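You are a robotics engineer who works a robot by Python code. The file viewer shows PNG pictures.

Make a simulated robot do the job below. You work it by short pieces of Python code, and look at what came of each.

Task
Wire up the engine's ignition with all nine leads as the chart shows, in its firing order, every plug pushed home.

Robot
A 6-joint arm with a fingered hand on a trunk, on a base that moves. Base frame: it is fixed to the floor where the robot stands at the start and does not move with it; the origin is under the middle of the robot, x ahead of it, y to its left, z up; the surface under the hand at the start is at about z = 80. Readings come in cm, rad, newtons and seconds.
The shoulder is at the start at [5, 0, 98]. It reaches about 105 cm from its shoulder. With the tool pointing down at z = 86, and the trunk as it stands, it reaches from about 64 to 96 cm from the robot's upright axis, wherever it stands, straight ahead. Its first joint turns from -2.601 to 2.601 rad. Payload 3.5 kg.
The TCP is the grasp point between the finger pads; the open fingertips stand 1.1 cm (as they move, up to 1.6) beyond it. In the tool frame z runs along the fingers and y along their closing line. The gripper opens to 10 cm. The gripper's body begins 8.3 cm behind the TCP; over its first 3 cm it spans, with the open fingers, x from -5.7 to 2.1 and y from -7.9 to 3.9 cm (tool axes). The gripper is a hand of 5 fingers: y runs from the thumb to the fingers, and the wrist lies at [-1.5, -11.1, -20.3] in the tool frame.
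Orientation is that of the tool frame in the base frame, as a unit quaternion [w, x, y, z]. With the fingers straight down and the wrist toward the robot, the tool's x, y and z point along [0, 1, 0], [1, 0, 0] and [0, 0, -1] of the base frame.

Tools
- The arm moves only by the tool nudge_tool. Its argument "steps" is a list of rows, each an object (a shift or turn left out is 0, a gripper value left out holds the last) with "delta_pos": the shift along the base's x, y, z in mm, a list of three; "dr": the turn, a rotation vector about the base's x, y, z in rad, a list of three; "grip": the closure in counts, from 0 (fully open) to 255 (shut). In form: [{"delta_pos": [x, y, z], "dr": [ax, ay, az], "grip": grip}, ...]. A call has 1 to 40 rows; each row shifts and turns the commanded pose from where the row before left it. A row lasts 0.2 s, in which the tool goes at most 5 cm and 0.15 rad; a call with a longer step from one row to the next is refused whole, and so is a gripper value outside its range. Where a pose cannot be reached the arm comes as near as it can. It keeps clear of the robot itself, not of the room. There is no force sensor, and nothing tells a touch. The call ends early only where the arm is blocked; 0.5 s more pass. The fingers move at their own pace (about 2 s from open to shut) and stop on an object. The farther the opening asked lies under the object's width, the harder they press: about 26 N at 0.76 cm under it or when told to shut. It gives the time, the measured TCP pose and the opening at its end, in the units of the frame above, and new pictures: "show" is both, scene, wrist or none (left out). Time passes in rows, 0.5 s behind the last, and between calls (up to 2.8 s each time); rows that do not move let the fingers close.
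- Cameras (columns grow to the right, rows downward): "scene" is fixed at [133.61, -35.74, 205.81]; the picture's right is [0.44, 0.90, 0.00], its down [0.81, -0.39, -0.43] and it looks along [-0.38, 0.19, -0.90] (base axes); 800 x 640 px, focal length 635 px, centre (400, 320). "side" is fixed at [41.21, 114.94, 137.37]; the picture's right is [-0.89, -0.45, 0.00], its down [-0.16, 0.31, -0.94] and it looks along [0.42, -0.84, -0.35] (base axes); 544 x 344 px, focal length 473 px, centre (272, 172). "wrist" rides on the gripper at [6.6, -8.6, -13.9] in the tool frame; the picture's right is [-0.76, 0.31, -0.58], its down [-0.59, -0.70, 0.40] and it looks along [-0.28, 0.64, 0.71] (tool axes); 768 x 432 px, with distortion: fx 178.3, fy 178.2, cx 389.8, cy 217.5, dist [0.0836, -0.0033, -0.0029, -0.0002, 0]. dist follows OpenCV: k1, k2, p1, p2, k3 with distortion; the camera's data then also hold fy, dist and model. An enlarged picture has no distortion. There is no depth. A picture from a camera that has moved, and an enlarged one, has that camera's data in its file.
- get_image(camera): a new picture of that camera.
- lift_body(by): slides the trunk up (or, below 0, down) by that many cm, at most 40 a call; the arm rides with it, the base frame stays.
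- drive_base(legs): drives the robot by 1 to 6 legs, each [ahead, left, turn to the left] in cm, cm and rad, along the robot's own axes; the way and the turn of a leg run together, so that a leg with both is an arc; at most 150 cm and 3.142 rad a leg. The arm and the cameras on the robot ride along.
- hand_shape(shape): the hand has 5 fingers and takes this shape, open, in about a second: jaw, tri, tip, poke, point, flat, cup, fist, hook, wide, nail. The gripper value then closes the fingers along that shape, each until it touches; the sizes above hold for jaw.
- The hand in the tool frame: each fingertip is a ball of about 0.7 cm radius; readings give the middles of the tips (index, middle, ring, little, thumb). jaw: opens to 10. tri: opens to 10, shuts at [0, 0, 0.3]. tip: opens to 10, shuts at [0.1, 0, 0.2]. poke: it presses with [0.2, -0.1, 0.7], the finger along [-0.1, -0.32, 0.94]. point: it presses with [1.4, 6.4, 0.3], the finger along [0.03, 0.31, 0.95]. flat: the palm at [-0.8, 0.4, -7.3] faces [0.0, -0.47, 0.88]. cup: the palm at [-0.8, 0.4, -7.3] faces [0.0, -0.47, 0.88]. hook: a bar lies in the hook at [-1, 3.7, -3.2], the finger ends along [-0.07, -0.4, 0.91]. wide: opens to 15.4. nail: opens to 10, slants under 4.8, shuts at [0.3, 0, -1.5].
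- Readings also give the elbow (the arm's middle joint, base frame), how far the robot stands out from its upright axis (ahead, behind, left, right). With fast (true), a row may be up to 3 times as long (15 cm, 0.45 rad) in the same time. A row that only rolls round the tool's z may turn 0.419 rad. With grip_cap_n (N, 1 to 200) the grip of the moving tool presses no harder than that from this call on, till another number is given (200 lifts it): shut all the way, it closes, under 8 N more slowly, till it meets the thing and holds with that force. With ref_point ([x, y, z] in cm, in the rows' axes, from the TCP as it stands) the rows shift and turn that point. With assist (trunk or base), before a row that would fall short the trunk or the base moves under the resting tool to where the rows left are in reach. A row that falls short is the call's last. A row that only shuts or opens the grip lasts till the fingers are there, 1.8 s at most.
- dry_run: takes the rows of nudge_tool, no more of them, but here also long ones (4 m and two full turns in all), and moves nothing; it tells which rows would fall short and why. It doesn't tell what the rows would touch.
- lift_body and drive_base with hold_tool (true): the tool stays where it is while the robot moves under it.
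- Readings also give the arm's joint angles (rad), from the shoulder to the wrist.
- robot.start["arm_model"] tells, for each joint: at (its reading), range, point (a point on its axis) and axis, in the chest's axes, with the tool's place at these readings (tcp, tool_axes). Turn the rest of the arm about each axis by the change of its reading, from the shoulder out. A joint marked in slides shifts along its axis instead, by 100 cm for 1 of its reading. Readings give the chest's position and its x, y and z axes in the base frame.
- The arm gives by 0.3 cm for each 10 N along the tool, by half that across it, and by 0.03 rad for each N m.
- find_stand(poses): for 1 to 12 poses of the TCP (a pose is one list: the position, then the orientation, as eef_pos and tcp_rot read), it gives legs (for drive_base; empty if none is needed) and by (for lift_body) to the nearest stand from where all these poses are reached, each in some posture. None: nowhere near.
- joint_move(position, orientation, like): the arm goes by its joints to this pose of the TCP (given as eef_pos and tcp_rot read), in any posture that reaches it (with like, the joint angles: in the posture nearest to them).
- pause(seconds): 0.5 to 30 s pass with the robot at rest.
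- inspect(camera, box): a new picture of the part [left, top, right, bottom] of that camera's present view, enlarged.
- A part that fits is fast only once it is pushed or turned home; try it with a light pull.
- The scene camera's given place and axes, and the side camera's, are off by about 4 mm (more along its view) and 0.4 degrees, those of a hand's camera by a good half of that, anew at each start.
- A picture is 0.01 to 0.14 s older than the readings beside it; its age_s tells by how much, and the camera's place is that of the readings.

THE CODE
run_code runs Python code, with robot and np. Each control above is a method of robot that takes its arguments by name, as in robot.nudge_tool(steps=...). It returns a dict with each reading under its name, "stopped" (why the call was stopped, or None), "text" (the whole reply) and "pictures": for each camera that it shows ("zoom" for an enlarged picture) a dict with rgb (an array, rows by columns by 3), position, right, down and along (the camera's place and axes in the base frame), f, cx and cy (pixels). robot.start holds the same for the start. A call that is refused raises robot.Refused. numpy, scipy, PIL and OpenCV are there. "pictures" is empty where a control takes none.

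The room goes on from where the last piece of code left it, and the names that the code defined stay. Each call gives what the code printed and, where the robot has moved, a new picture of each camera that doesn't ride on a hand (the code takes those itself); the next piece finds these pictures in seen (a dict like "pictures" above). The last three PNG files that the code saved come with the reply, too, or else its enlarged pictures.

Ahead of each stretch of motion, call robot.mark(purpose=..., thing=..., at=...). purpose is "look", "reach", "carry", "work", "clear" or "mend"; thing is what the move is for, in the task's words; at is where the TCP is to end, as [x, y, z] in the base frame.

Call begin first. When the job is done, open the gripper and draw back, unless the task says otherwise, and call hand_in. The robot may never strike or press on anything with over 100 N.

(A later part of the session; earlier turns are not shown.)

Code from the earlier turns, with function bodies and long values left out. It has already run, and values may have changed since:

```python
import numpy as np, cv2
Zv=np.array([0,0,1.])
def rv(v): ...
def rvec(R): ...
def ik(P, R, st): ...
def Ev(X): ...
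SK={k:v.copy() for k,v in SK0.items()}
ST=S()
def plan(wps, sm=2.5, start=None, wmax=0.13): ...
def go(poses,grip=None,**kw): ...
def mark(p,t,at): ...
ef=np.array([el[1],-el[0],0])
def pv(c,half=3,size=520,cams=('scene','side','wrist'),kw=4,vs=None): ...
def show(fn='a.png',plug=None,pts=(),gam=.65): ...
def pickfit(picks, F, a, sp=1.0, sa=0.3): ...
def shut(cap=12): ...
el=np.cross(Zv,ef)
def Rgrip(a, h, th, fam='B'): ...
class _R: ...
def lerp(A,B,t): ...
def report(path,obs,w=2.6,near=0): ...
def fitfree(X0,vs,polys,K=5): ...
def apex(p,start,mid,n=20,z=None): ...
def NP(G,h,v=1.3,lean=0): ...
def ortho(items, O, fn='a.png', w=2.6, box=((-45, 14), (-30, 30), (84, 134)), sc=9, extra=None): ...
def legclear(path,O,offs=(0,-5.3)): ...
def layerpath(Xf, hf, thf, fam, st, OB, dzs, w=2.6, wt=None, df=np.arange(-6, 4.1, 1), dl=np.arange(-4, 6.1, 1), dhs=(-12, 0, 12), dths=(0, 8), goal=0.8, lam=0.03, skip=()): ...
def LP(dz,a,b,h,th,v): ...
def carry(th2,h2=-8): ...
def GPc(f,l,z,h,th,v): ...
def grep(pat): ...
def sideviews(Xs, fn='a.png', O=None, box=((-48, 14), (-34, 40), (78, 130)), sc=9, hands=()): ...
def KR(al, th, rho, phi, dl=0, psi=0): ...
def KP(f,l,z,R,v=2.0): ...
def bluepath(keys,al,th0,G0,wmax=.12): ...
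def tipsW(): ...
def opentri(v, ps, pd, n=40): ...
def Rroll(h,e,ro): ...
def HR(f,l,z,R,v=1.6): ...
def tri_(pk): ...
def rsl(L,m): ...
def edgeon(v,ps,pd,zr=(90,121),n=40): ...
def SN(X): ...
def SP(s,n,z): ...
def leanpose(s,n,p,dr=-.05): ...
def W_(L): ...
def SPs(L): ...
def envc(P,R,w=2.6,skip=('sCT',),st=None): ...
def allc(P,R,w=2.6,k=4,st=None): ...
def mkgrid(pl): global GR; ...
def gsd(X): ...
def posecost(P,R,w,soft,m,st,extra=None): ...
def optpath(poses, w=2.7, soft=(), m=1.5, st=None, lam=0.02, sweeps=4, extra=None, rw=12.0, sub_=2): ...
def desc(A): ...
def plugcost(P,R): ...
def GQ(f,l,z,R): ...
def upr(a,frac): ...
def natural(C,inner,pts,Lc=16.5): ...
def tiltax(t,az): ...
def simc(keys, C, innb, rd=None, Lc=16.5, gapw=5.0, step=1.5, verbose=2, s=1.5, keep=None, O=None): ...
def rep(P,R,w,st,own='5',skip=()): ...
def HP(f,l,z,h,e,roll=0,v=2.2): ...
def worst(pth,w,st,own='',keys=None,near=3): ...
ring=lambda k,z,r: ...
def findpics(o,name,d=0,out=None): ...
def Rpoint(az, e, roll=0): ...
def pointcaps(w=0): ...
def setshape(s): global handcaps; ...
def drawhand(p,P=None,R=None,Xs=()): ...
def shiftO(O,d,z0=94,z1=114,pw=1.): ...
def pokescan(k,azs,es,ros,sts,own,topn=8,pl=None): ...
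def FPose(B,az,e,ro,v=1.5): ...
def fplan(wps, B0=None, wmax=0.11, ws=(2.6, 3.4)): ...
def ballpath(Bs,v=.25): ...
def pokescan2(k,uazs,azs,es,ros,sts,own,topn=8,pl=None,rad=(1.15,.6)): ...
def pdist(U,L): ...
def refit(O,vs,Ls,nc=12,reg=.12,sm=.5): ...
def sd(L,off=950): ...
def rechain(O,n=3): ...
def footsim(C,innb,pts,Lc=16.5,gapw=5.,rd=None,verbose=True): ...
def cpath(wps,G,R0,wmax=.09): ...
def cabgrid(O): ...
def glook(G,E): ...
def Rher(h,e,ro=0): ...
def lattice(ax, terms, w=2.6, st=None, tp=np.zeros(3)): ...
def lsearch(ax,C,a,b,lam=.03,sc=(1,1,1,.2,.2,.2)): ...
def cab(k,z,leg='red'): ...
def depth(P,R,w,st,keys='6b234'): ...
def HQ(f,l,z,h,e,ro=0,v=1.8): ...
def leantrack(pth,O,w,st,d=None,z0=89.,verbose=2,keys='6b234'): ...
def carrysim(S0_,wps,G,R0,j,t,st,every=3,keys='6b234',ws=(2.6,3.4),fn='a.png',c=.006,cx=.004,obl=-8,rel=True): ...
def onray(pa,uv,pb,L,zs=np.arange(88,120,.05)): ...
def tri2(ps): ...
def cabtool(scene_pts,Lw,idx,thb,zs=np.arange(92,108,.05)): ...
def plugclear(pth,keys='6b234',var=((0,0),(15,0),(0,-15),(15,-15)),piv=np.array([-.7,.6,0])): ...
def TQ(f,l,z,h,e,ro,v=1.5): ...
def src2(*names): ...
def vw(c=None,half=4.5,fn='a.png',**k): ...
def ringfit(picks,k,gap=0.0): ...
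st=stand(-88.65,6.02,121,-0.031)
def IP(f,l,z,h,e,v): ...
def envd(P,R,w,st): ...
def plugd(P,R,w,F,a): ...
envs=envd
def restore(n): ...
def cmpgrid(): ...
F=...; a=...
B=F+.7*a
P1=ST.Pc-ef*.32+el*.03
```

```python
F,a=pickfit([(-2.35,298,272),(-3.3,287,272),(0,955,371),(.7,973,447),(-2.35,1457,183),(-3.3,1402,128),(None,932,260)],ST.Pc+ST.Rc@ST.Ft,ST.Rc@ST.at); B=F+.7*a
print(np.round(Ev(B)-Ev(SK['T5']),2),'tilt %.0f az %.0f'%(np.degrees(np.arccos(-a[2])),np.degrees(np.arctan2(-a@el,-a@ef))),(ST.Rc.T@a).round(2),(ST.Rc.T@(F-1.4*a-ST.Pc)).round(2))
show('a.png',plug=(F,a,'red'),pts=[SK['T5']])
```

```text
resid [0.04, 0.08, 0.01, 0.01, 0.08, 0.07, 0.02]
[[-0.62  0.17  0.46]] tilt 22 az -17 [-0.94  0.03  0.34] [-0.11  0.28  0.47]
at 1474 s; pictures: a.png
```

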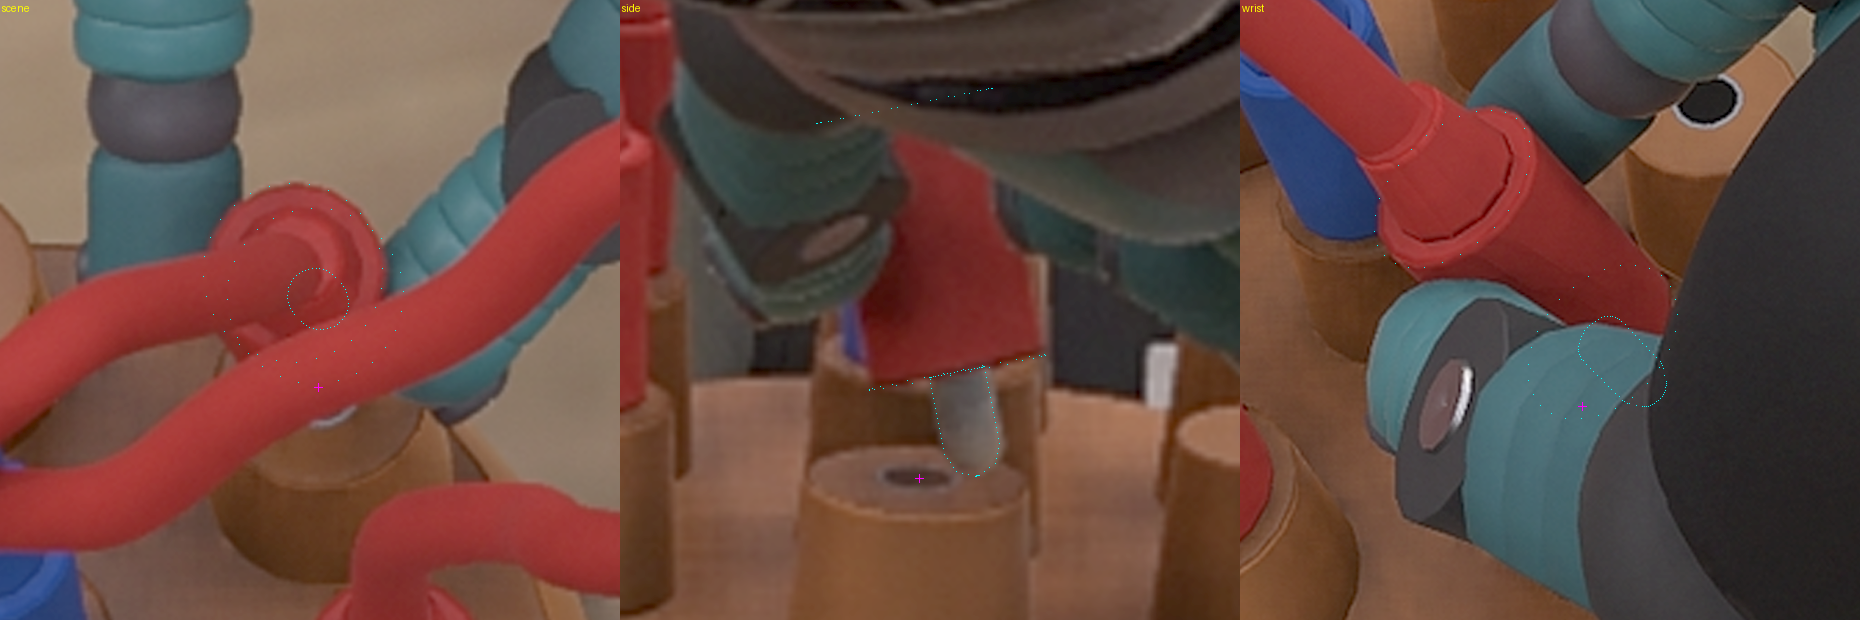

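```python
ST.Ft=ST.Rc.T@(F-ST.Pc); ST.at=ST.Rc.T@a
go(plan([(ST.Pc+ef*.56-el*.15-Zv*.05,None,.2)],sm=1.5))
pv(SK['T5']+Zv*1.6,2.8,620); show('a.png',plug=(ST.Pc+ST.Rc@ST.Ft,ST.Rc@ST.at,'red'),pts=[SK['T5']])
```

```text
t 1474.9 P [ 81.86 -17.77  95.32] E [-18.311   3.483  95.32 ] err [0.012 0.006 0.077] rerr [ 0.002 -0.003  0.004] w 0.95 stopped None
   q [-0.04   1.333  0.     0.115 -1.063 -1.403  2.81 ] stand [-88.644   6.043 121.   ] -0.031 idx [0.74 1.25 0.36] thb [ 0.12 -1.17  0.22]
at 1476 s; pictures: scene, side, a.png
```

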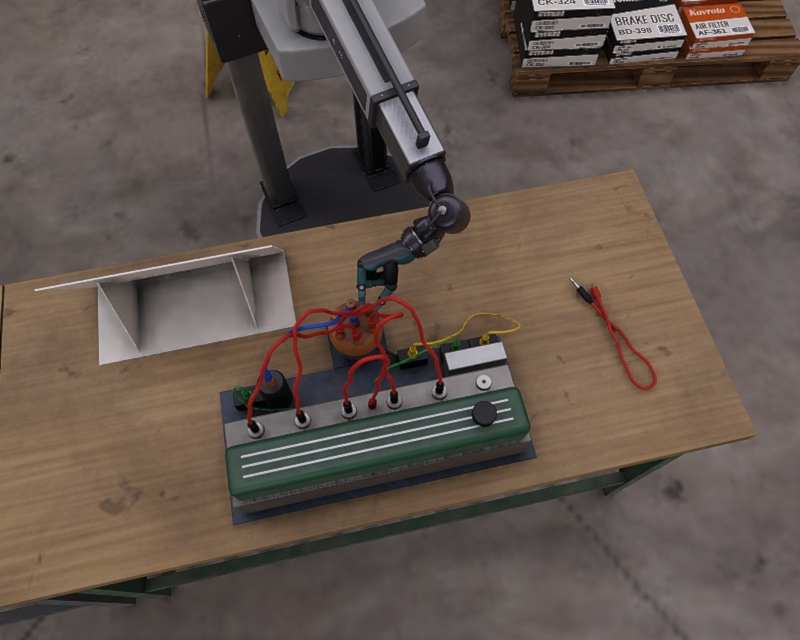

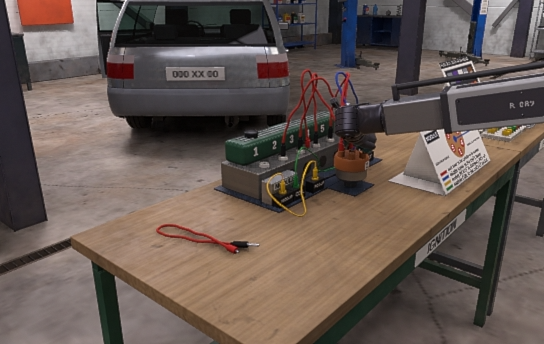

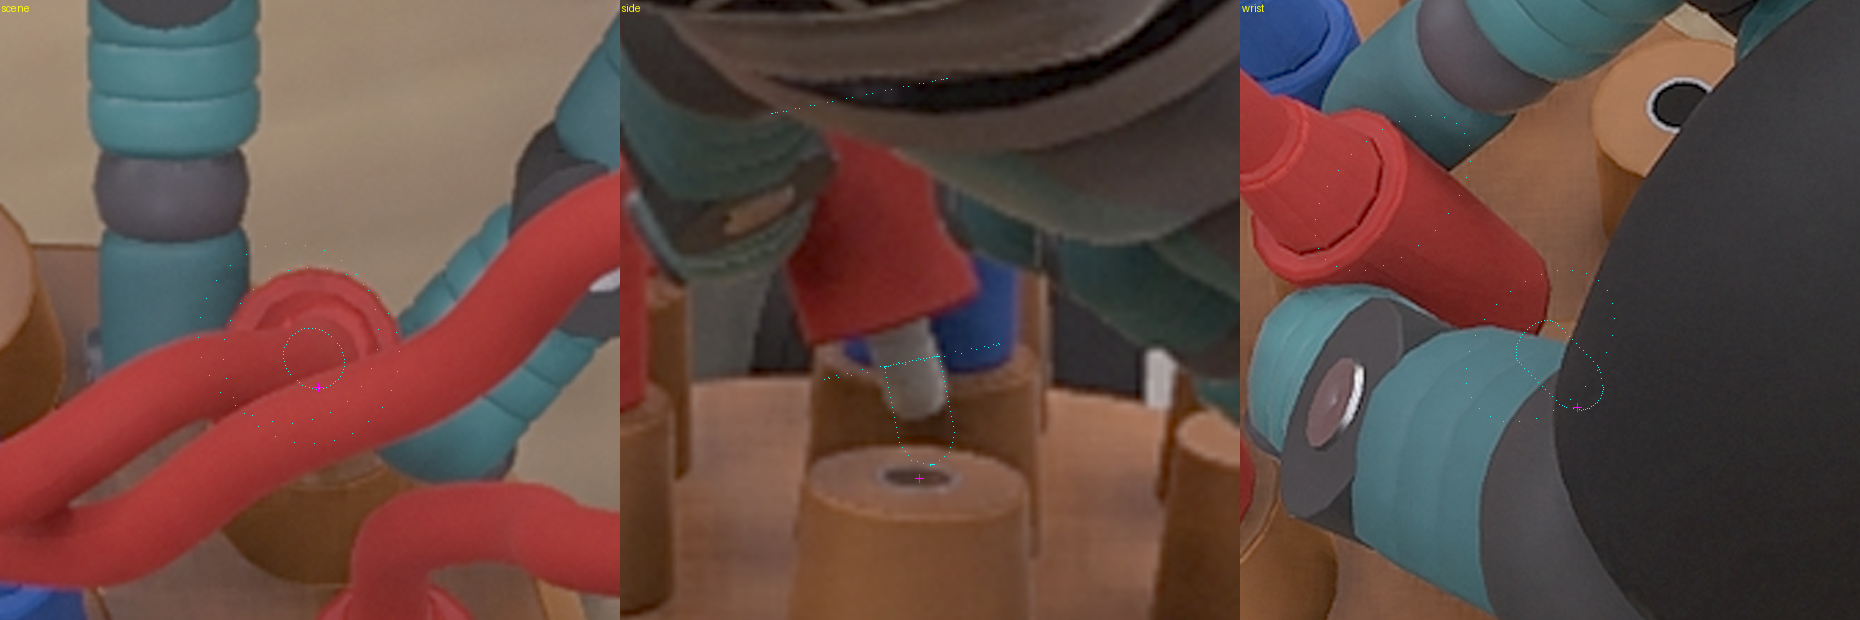

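```python
r=robot.get_image(camera='wrist'); print(r['text'][:900])
F,a=pickfit([(-2.35,314,355),(0,892,316),(.7,914,390),(-2.35,1332,195),(-3.3,1265,150),(None,862,220)],ST.Pc+ST.Rc@ST.Ft,ST.Rc@ST.at); B=F+.7*a
print(np.round(Ev(B)-Ev(SK['T5']),2),'tilt %.0f az %.0f'%(np.degrees(np.arccos(-a[2])),np.degrees(np.arctan2(-a@el,-a@ef))),(ST.Rc.T@a).round(2),(ST.Rc.T@(F-1.4*a-ST.Pc)).round(2))
pv(SK['T5']+Zv*2.2+ef*.5,4,620); show('a.png',plug=(F,a,'red'),pts=[SK['T5']])
```

```text
taken
resid [0.05, 0.02, 0.03, 0.07, 0.03, 0.01]
[[ 0.17 -0.12  0.8 ]] tilt 25 az -2 [-0.94  0.15  0.31] [0.36 0.06 0.49]
at 1476 s; pictures: a.png
```

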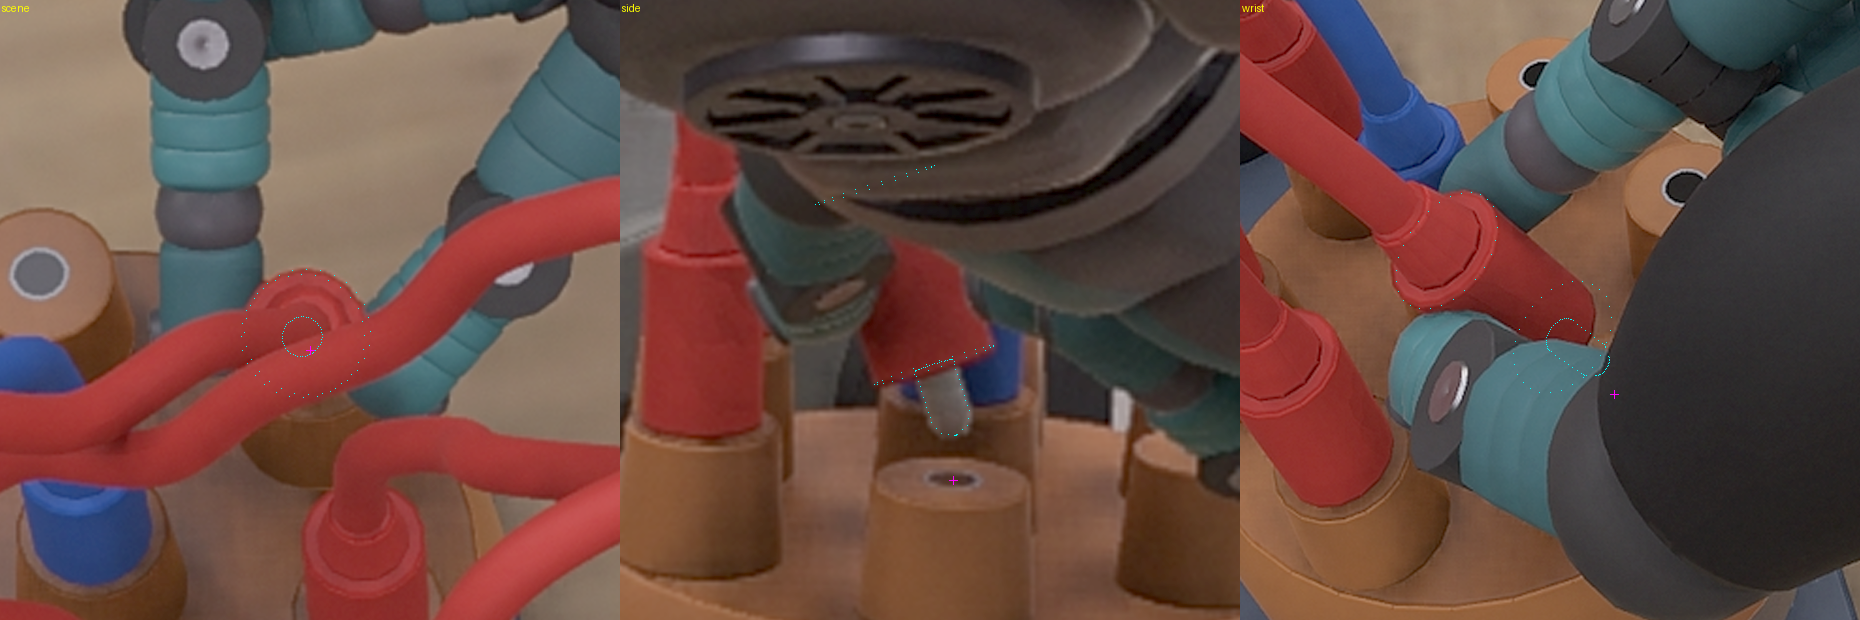

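```python
ST.Ft=ST.Rc.T@(F-ST.Pc); ST.at=ST.Rc.T@a
go(plan([(ST.Pc-ef*.12+el*.08-Zv*.5,None,.2)],sm=1.5))
pv(SK['T5']+Zv*1.6,2.8,620); show('a.png',plug=(ST.Pc+ST.Rc@ST.Ft,ST.Rc@ST.at,'red'),pts=[SK['T5']])
```

```text
t 1476.8 P [ 82.06 -17.79  94.76] E [-18.112   3.51   94.76 ] err [ 0.31  -0.119  0.017] rerr [ 0.002 -0.003  0.004] w 0.73 stopped None
   q [-0.04   1.325  0.     0.115 -1.063 -1.4    2.817] stand [-88.646   6.053 121.   ] -0.031 idx [0.74 1.25 0.36] thb [ 0.6  -1.32  0.41]
at 1477 s; pictures: scene, side, a.png
```

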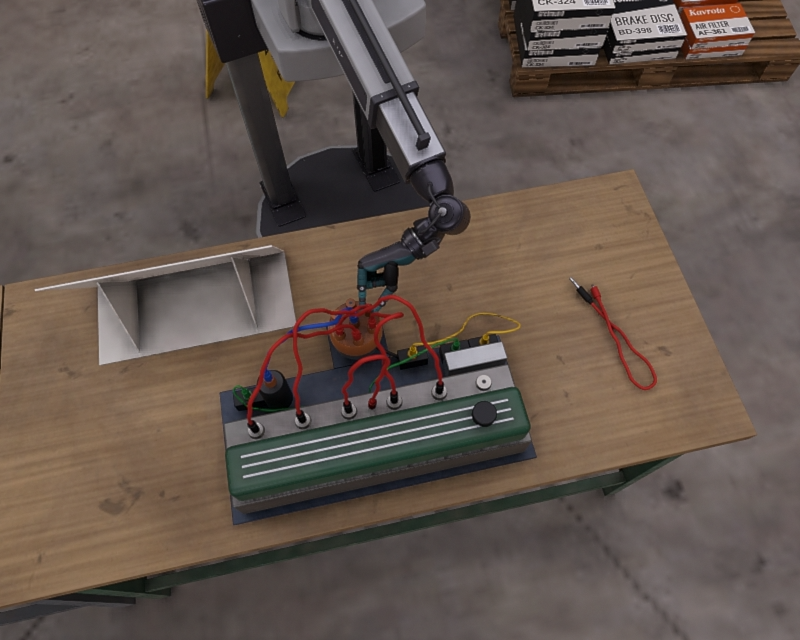

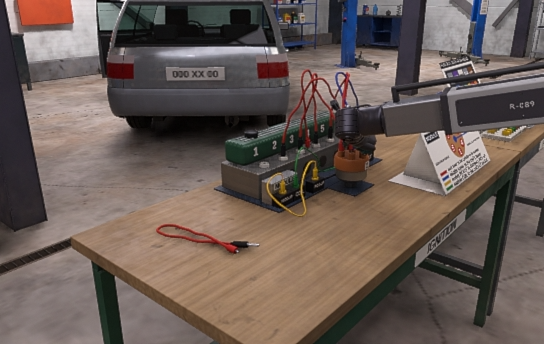

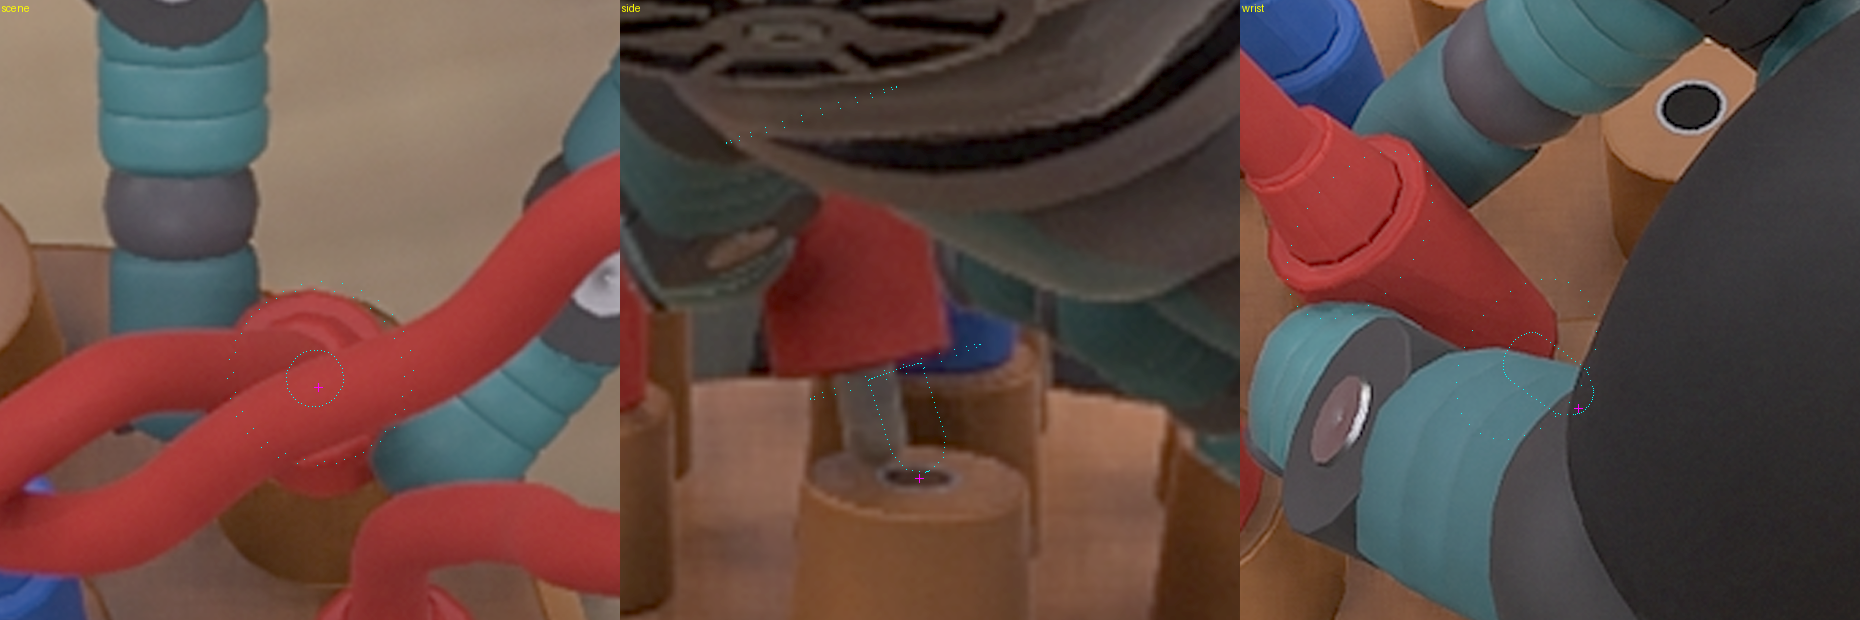

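```python
F,a=pickfit([(-2.35,314,376),(0,326,412),(0,862,362),(.7,878,440),(-2.35,1348,213),(-3.3,1290,148),(None,843,250)],ST.Pc+ST.Rc@ST.Ft,ST.Rc@ST.at); B=F+.7*a
d=Ev(B)[0]-Ev(SK['T5'])[0]
print(np.round(d,2),'tilt %.0f az %.0f'%(np.degrees(np.arccos(-a[2])),np.degrees(np.arctan2(-a@el,-a@ef))),(ST.Rc.T@a).round(2),(ST.Rc.T@(F-1.4*a-ST.Pc)).round(2))
show('a.png',plug=(F,a,'red'),pts=[SK['T5']])
```

```text
resid [0.06, 0.03, 0.01, 0.04, 0.05, 0.03, 0.01]
[0.47 0.02 0.3 ] tilt 19 az -15 [-0.92  0.04  0.39] [0.56 0.05 0.58]
at 1477 s; pictures: a.png
```

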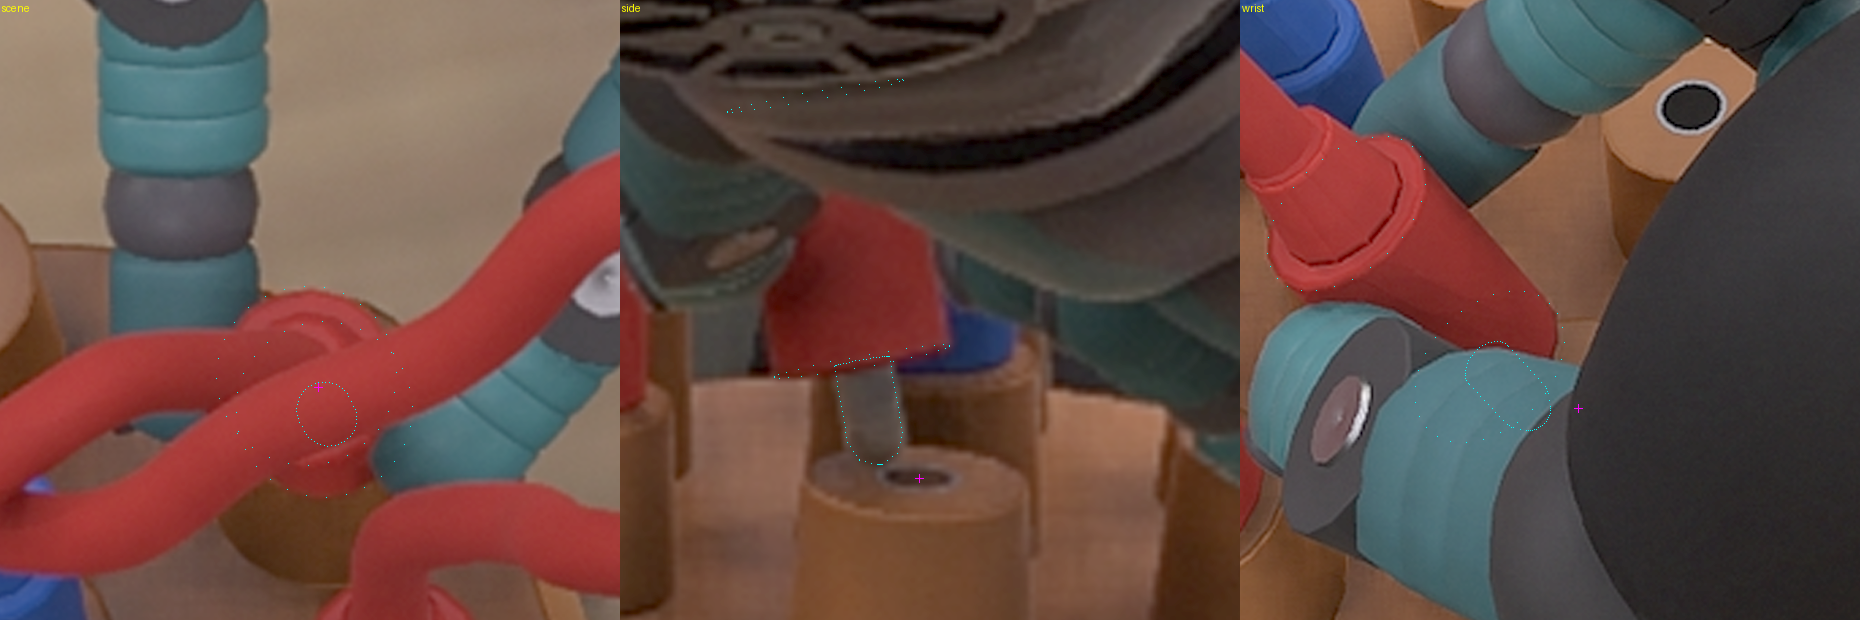

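```python
ST.Ft=ST.Rc.T@(F-ST.Pc); ST.at=ST.Rc.T@a
P0=ST.Pc
go([(P0+Zv*.1-ef*.15,ST.Rc),(P0+Zv*.1-ef*.42,ST.Rc),(P0-Zv*.05-ef*.45,ST.Rc),(P0-Zv*.25-ef*.47,ST.Rc),(P0-Zv*.35-ef*.5,ST.Rc)])
pv(SK['T5']+Zv*1.6,2.8,620); show('a.png',plug=(ST.Pc+ST.Rc@ST.Ft,ST.Rc@ST.at,'red'),pts=[SK['T5']])
```

```text
t 1478.1 P [ 81.21 -17.69  94.4 ] E [-18.962   3.409  94.4  ] err [-0.054 -0.136  0.007] rerr [ 0.002 -0.007  0.006] w 0.71 stopped None
   q [-0.042  1.318  0.     0.112 -1.065 -1.396  2.826] stand [-88.654   6.041 121.01 ] -0.031 idx [0.74 1.25 0.36] thb [ 0.7  -1.24  0.49]
at 1478 s; pictures: scene, side, a.png
```

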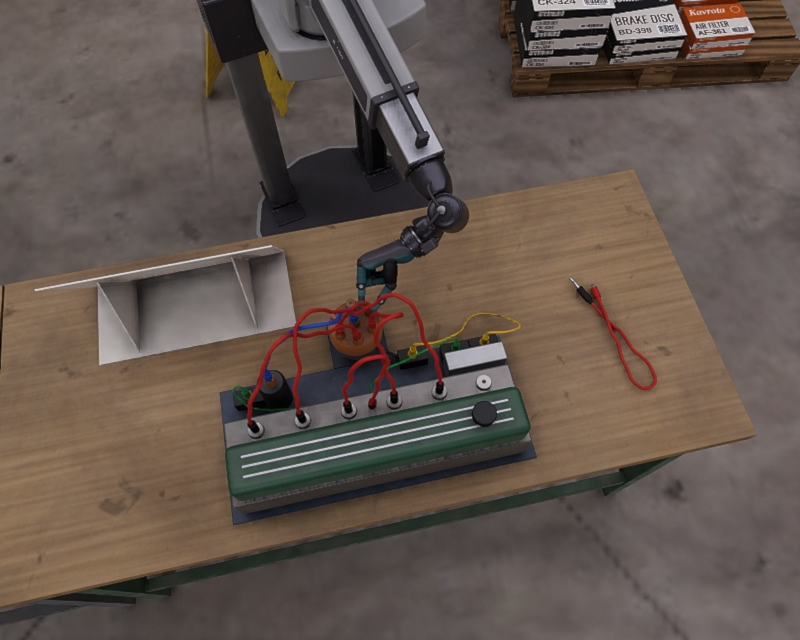

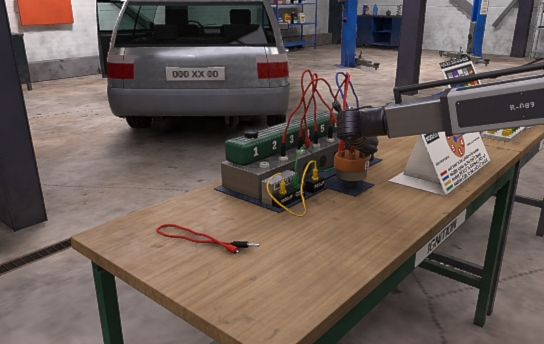

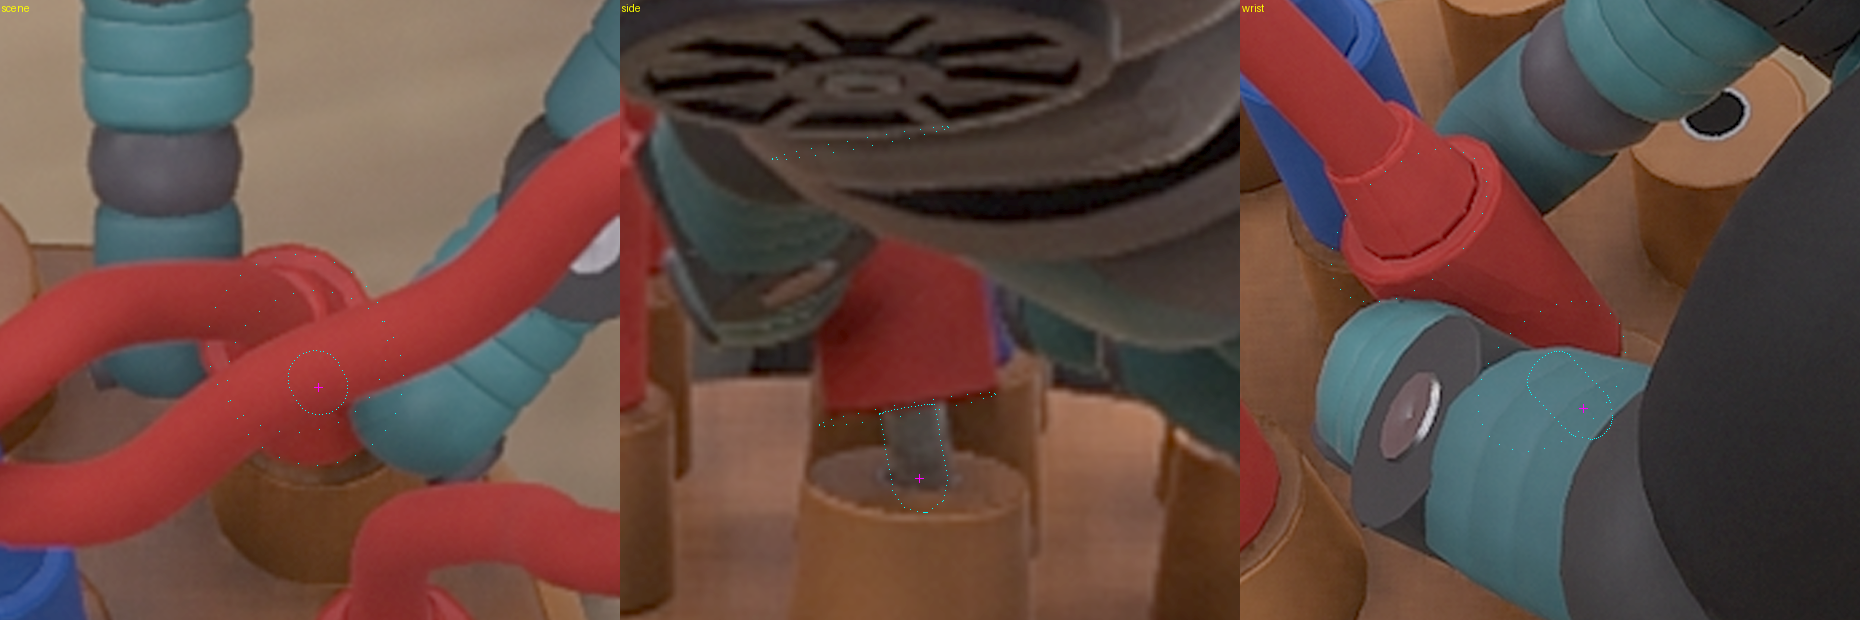

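```python
F,a=pickfit([(-2.35,288,328),(0,317,380),(0,912,399),(.7,921,474),(-2.35,1423,212),(-3.3,1372,140),(None,900,300)],ST.Pc+ST.Rc@ST.Ft,ST.Rc@ST.at); B=F+.7*a
d=Ev(B)[0]-Ev(SK['T5'])[0]
G=F-1.75*a; gt=ST.Rc.T@(G-ST.Pc)
print(np.round(d,2),'tilt %.0f az %.0f'%(np.degrees(np.arccos(-a[2])),np.degrees(np.arctan2(-a@el,-a@ef))),(ST.Rc.T@a).round(2),gt.round(2))
y=ST.Rc[:,1]; hcur=np.degrees(np.arctan2(y@el,y@ef))+90; print('h',hcur,'y z',y[2])
R2=Rgrip(-Zv,hcur,60); dR=rvec(R2@ST.Rc.T); n=9; pth=[]
for i in range(1,n+1):
    u=.5-.5*np.cos(np.pi*i/n); R=rv(dR*u)@ST.Rc; aa=upr(a,u)@a
    pth.append((B+(SK['T5']+Zv*(B[2]-SK['T5'][2])-B)*u-aa*2.45-Zv*.15*min(1,3*u)-R@gt,R))
P2=pth[-1][0]; print(Ev(P2).round(2),ik(P2,R2,st)[0].round(2),envs(P2,R2,1.6,st),worst(pth,1.6,st,keys='6b23'))
mark('work','red plug of lead 5 into tower 5',P2-Zv*.8)
go(pth)
ST.gt=gt
pv(SK['T5']+Zv*1.6,2.8,620); show('a.png',plug=(SK['T5']+Zv*.7,-Zv,'red'),pts=[SK['T5']])
```

```text
resid [0.01, 0.07, 0.03, 0.03, 0.02, 0.02, 0.02]
[ 0.02 -0.    0.01] tilt 16 az -21 [-0.9  -0.    0.43] [0.92 0.15 0.34]
h -27.150831579428555 y z 0.03644052962977476
[[-19.67   3.86  94.64]] [ 0.01  1.41  0.    0.13 -0.8  -1.52  2.51] 1.3 idx {'6': (5.9, 'idx', 0), 'b': (2.3, 'idx', 0), '2': (6.0, 'idx', 0), '3': (2.3, 'thb', 0)}
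t 1480.2 P [ 80.7  -17.47  94.6 ] E [-19.509   3.503  94.6  ] err [ 0.075 -0.385 -0.044] rerr [-0.004 -0.006 -0.001] w 0.72 stopped None
   q [ 0.01   1.412  0.     0.129 -0.808 -1.518  2.515] stand [-88.601   5.992 121.   ] -0.031 idx [0.74 1.25 0.36] thb [ 0.88 -1.3   0.35]
at 1480 s; pictures: scene, side, a.png
```

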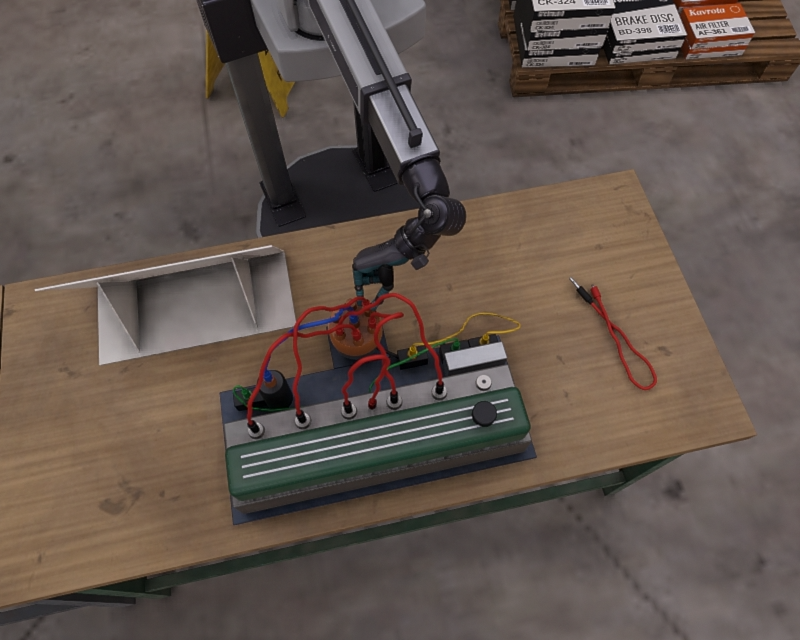

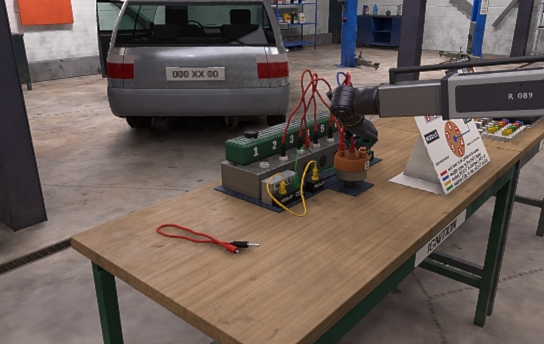

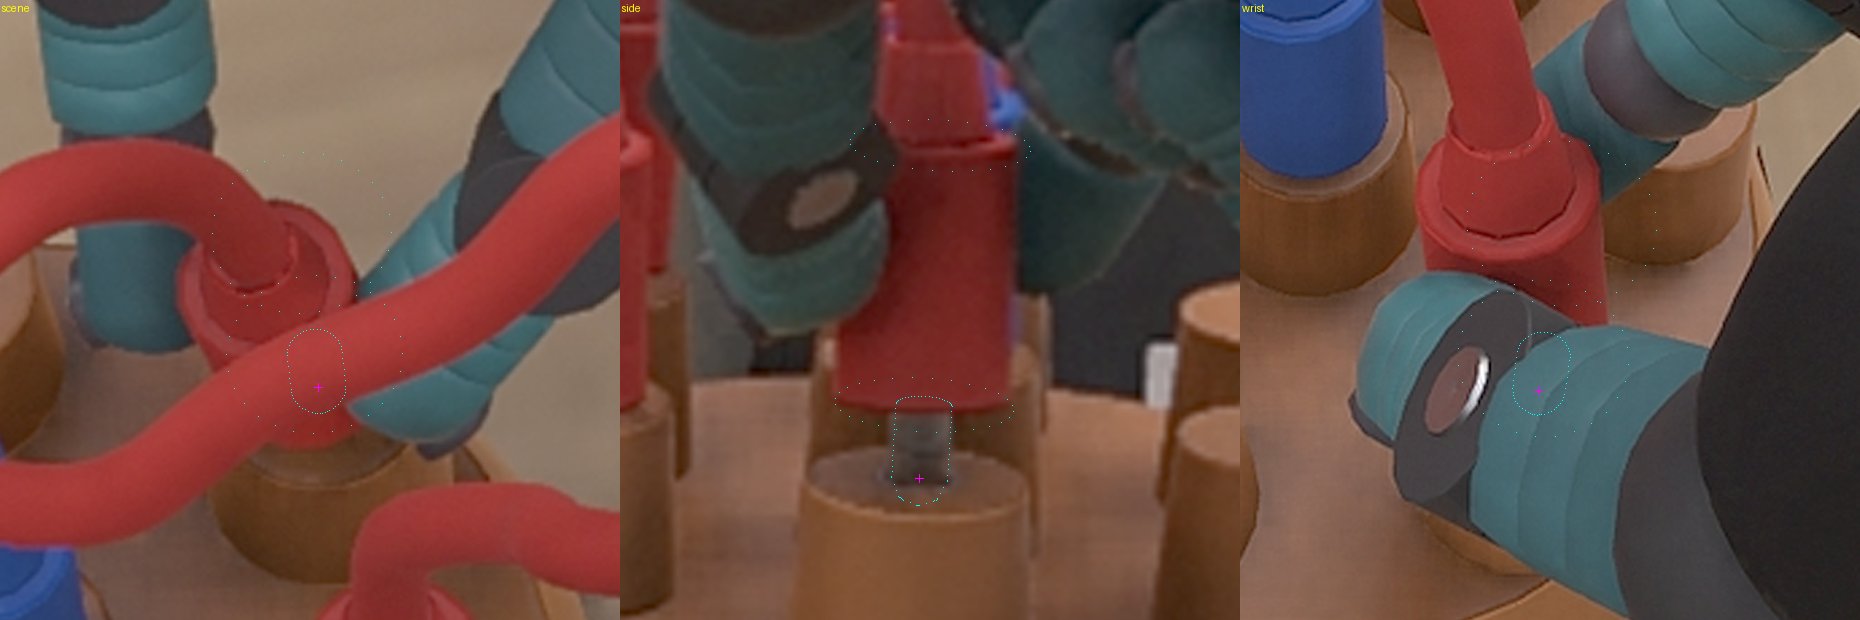

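```python
X,a=ringfit([(263,283),(929,140),(1508,198)],'T5',-.03)
G=SK['T5']-a*2.45; d=SK['T5']-G; d[2]=0; print(np.round([d@ef,d@el],2))
go(plan([(ST.Pc+d*1.05-Zv*.2,None,.15)],sm=1.5))
pv(SK['T5']+Zv*1.6,2.8,620); show('a.png',plug=(SK['T5']+Zv*.6,-Zv,'red'),pts=[SK['T5']])
```

```text
ring [-18.51   2.89  95.5 ] len 3.09 tilt 10 az -47
[-0.3   0.32]
t 1481.3 P [ 80.57 -17.2   94.68] E [-19.699   3.735  94.68 ] err [ 0.169 -0.514  0.236] rerr [-0.008 -0.007 -0.004] w 0.75 stopped None
   q [ 0.005  1.41   0.     0.127 -0.81  -1.522  2.522] stand [-88.63    5.985 121.01 ] -0.031 idx [0.74 1.25 0.36] thb [ 0.88 -1.3   0.35]
at 1481 s; pictures: scene, side, a.png
```

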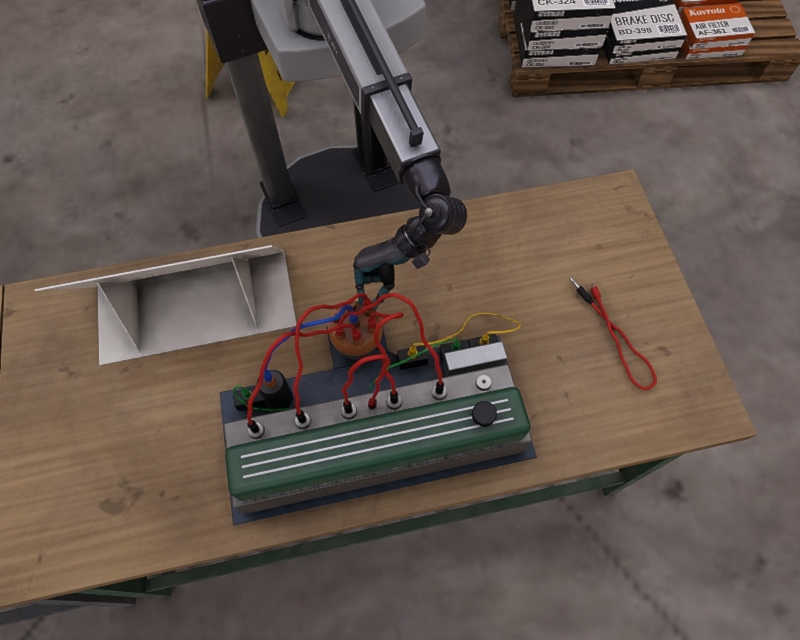

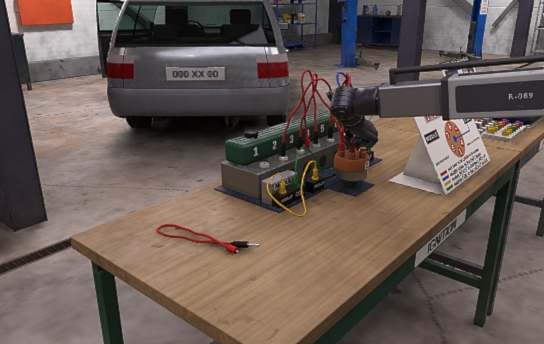

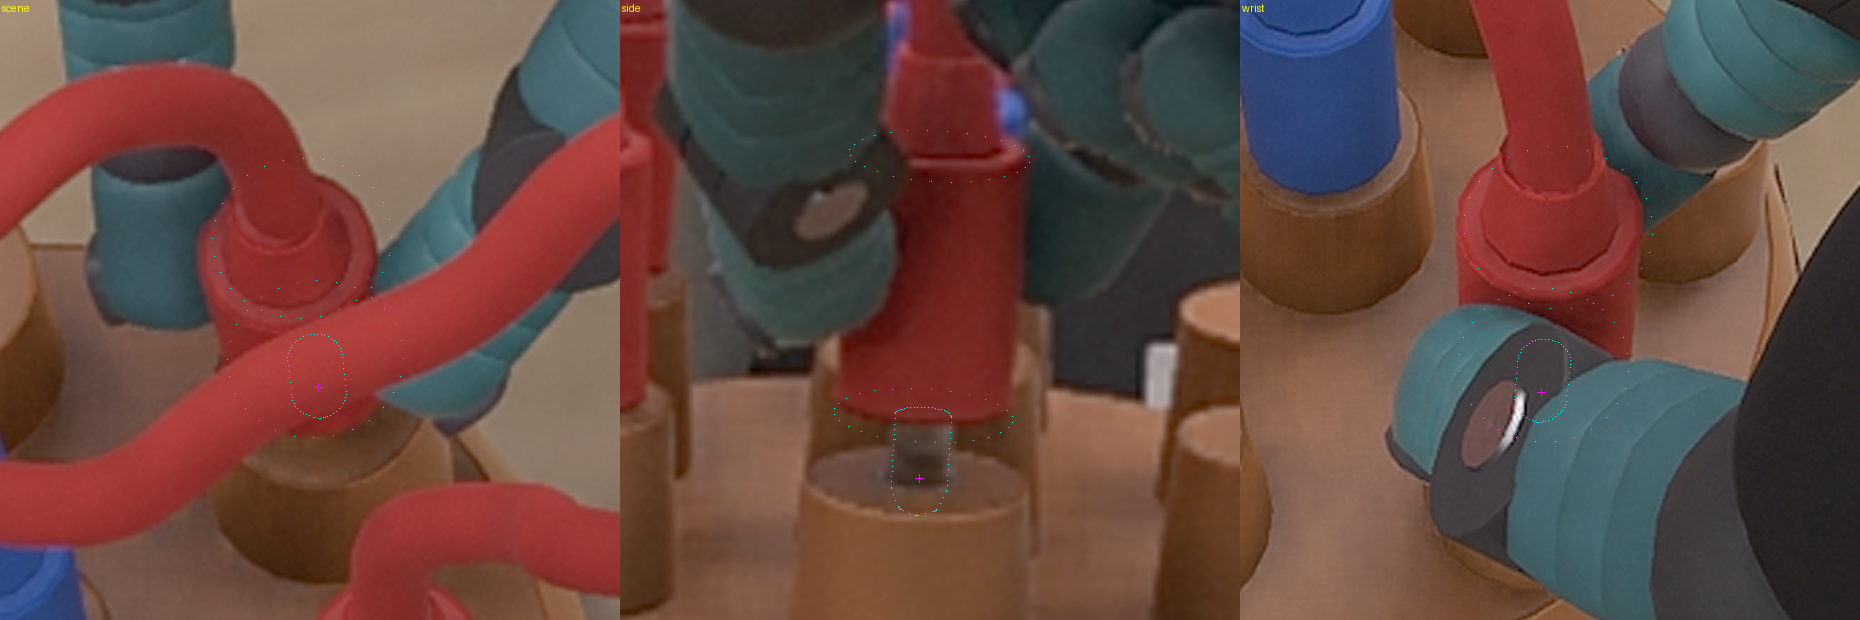

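```python
shut(200)
go(plan([(ST.Pc-ef*.1+el*.1-Zv*1.0,None,.2)],sm=1.5))
pv(SK['T5']+Zv*1.6,2.8,620); show('a.png',plug=(SK['T5'],-Zv,'red'),pts=[SK['T5']])
```

```text
t 1482.2 P [ 80.48 -17.17  94.67] E [-19.794   3.743  94.67 ] err [ 0.079 -0.484  0.226] rerr [-0.006 -0.006 -0.004] w 0.6 stopped None
   q [ 0.003  1.408  0.     0.127 -0.81  -1.524  2.519] stand [-88.64    5.982 121.   ] -0.031 idx [0.11 1.2  0.32] thb [ 1.07 -0.94  0.31]
t 1484.3 P [ 80.26 -16.77  94.2 ] E [-20.101   4.081  94.2  ] err [-0.067 -0.205  0.756] rerr [-0.013 -0.005 -0.001] w 0.61 stopped None
   q [-0.003  1.398  0.     0.127 -0.813 -1.522  2.531] stand [-88.785   6.03  121.16 ] -0.031 idx [0.11 1.2  0.32] thb [ 1.47 -0.44  0.06]
at 1485 s; pictures: scene, side, a.png
```

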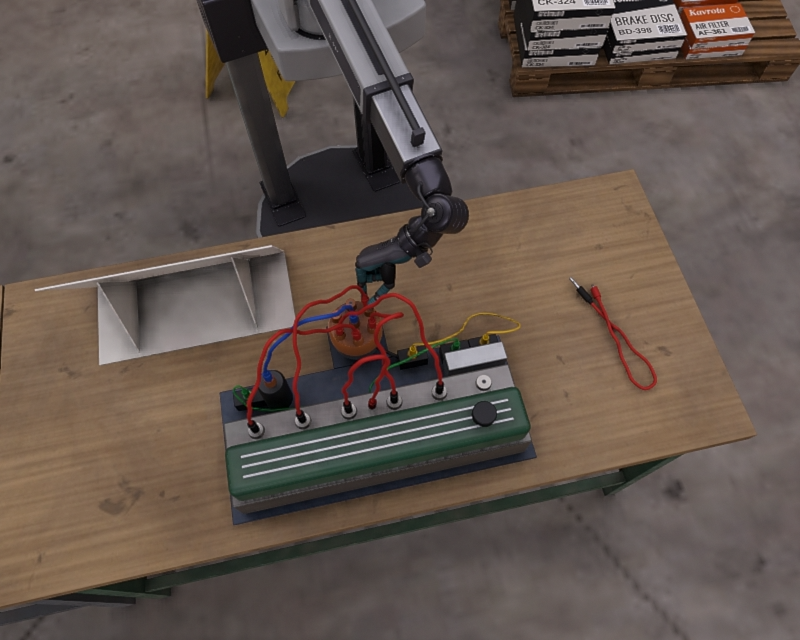

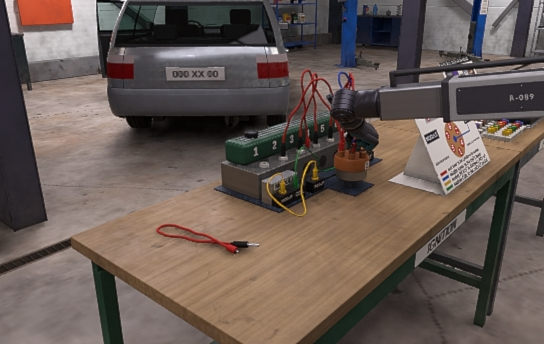

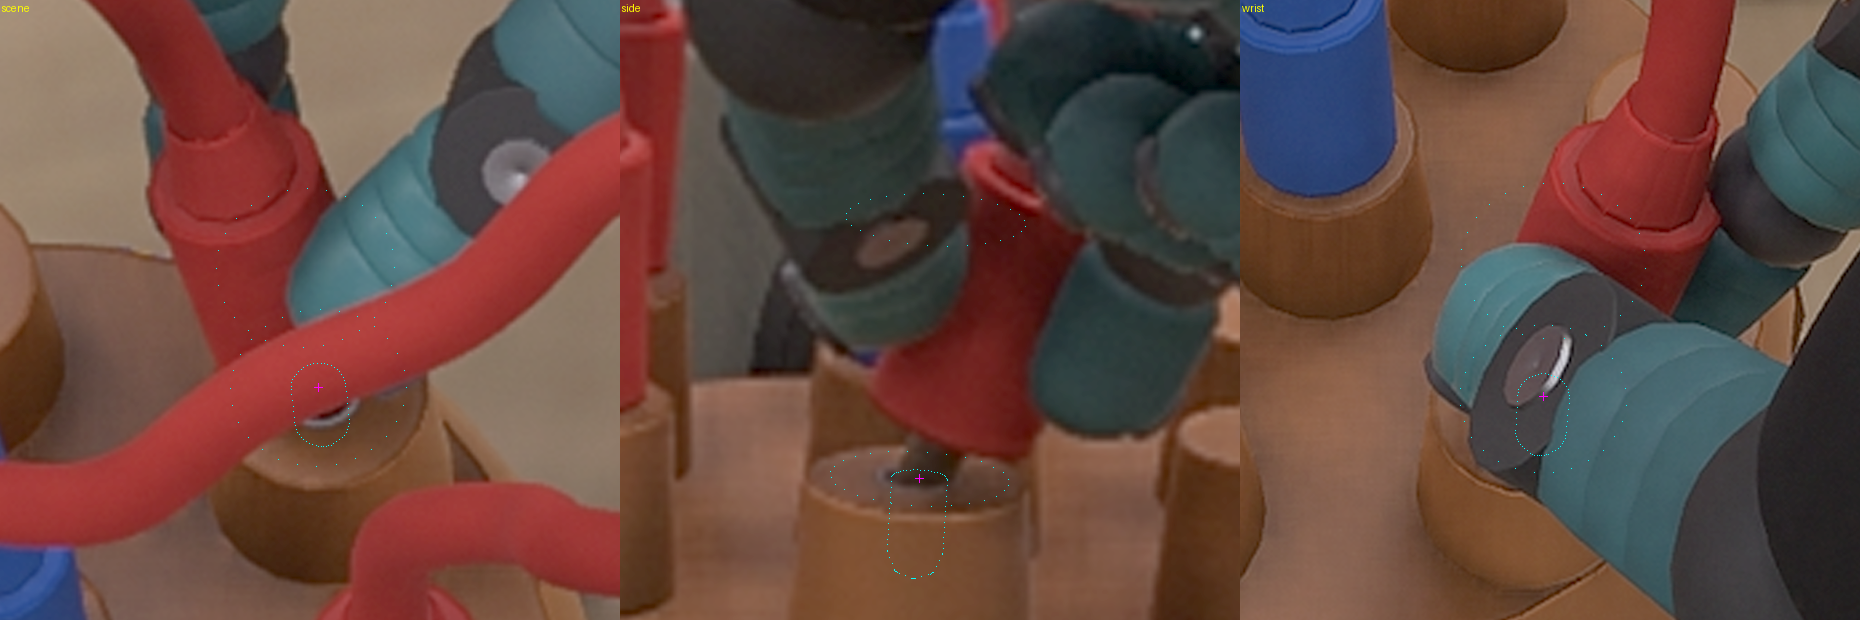

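```python
mark('mend','red plug of lead 5, tipped in tower 5',ST.Pc+Zv*.7)
go(plan([(ST.Pc+ef*.25-el*.05+Zv*.7,None,.25)],sm=1),grip=255,grip_cap_n=11)
pv(SK['T5']+Zv*1.6,2.8,620); show('a.png',plug=(SK['T5']+Zv*.6,-Zv,'red'),pts=[SK['T5']])
```

```text
t 1485.9 P [ 80.65 -16.93  94.29] E [-19.684   4.016  94.29 ] err [ 0.091 -0.258  0.146] rerr [-0.005 -0.003 -0.001] w 0.71 stopped None
   q [ 0.     1.407  0.     0.129 -0.806 -1.524  2.524] stand [-88.609   5.897 120.97 ] -0.031 idx [0.   1.24 0.32] thb [ 0.81 -0.79  0.17]
at 1487 s; pictures: scene, side, a.png
```

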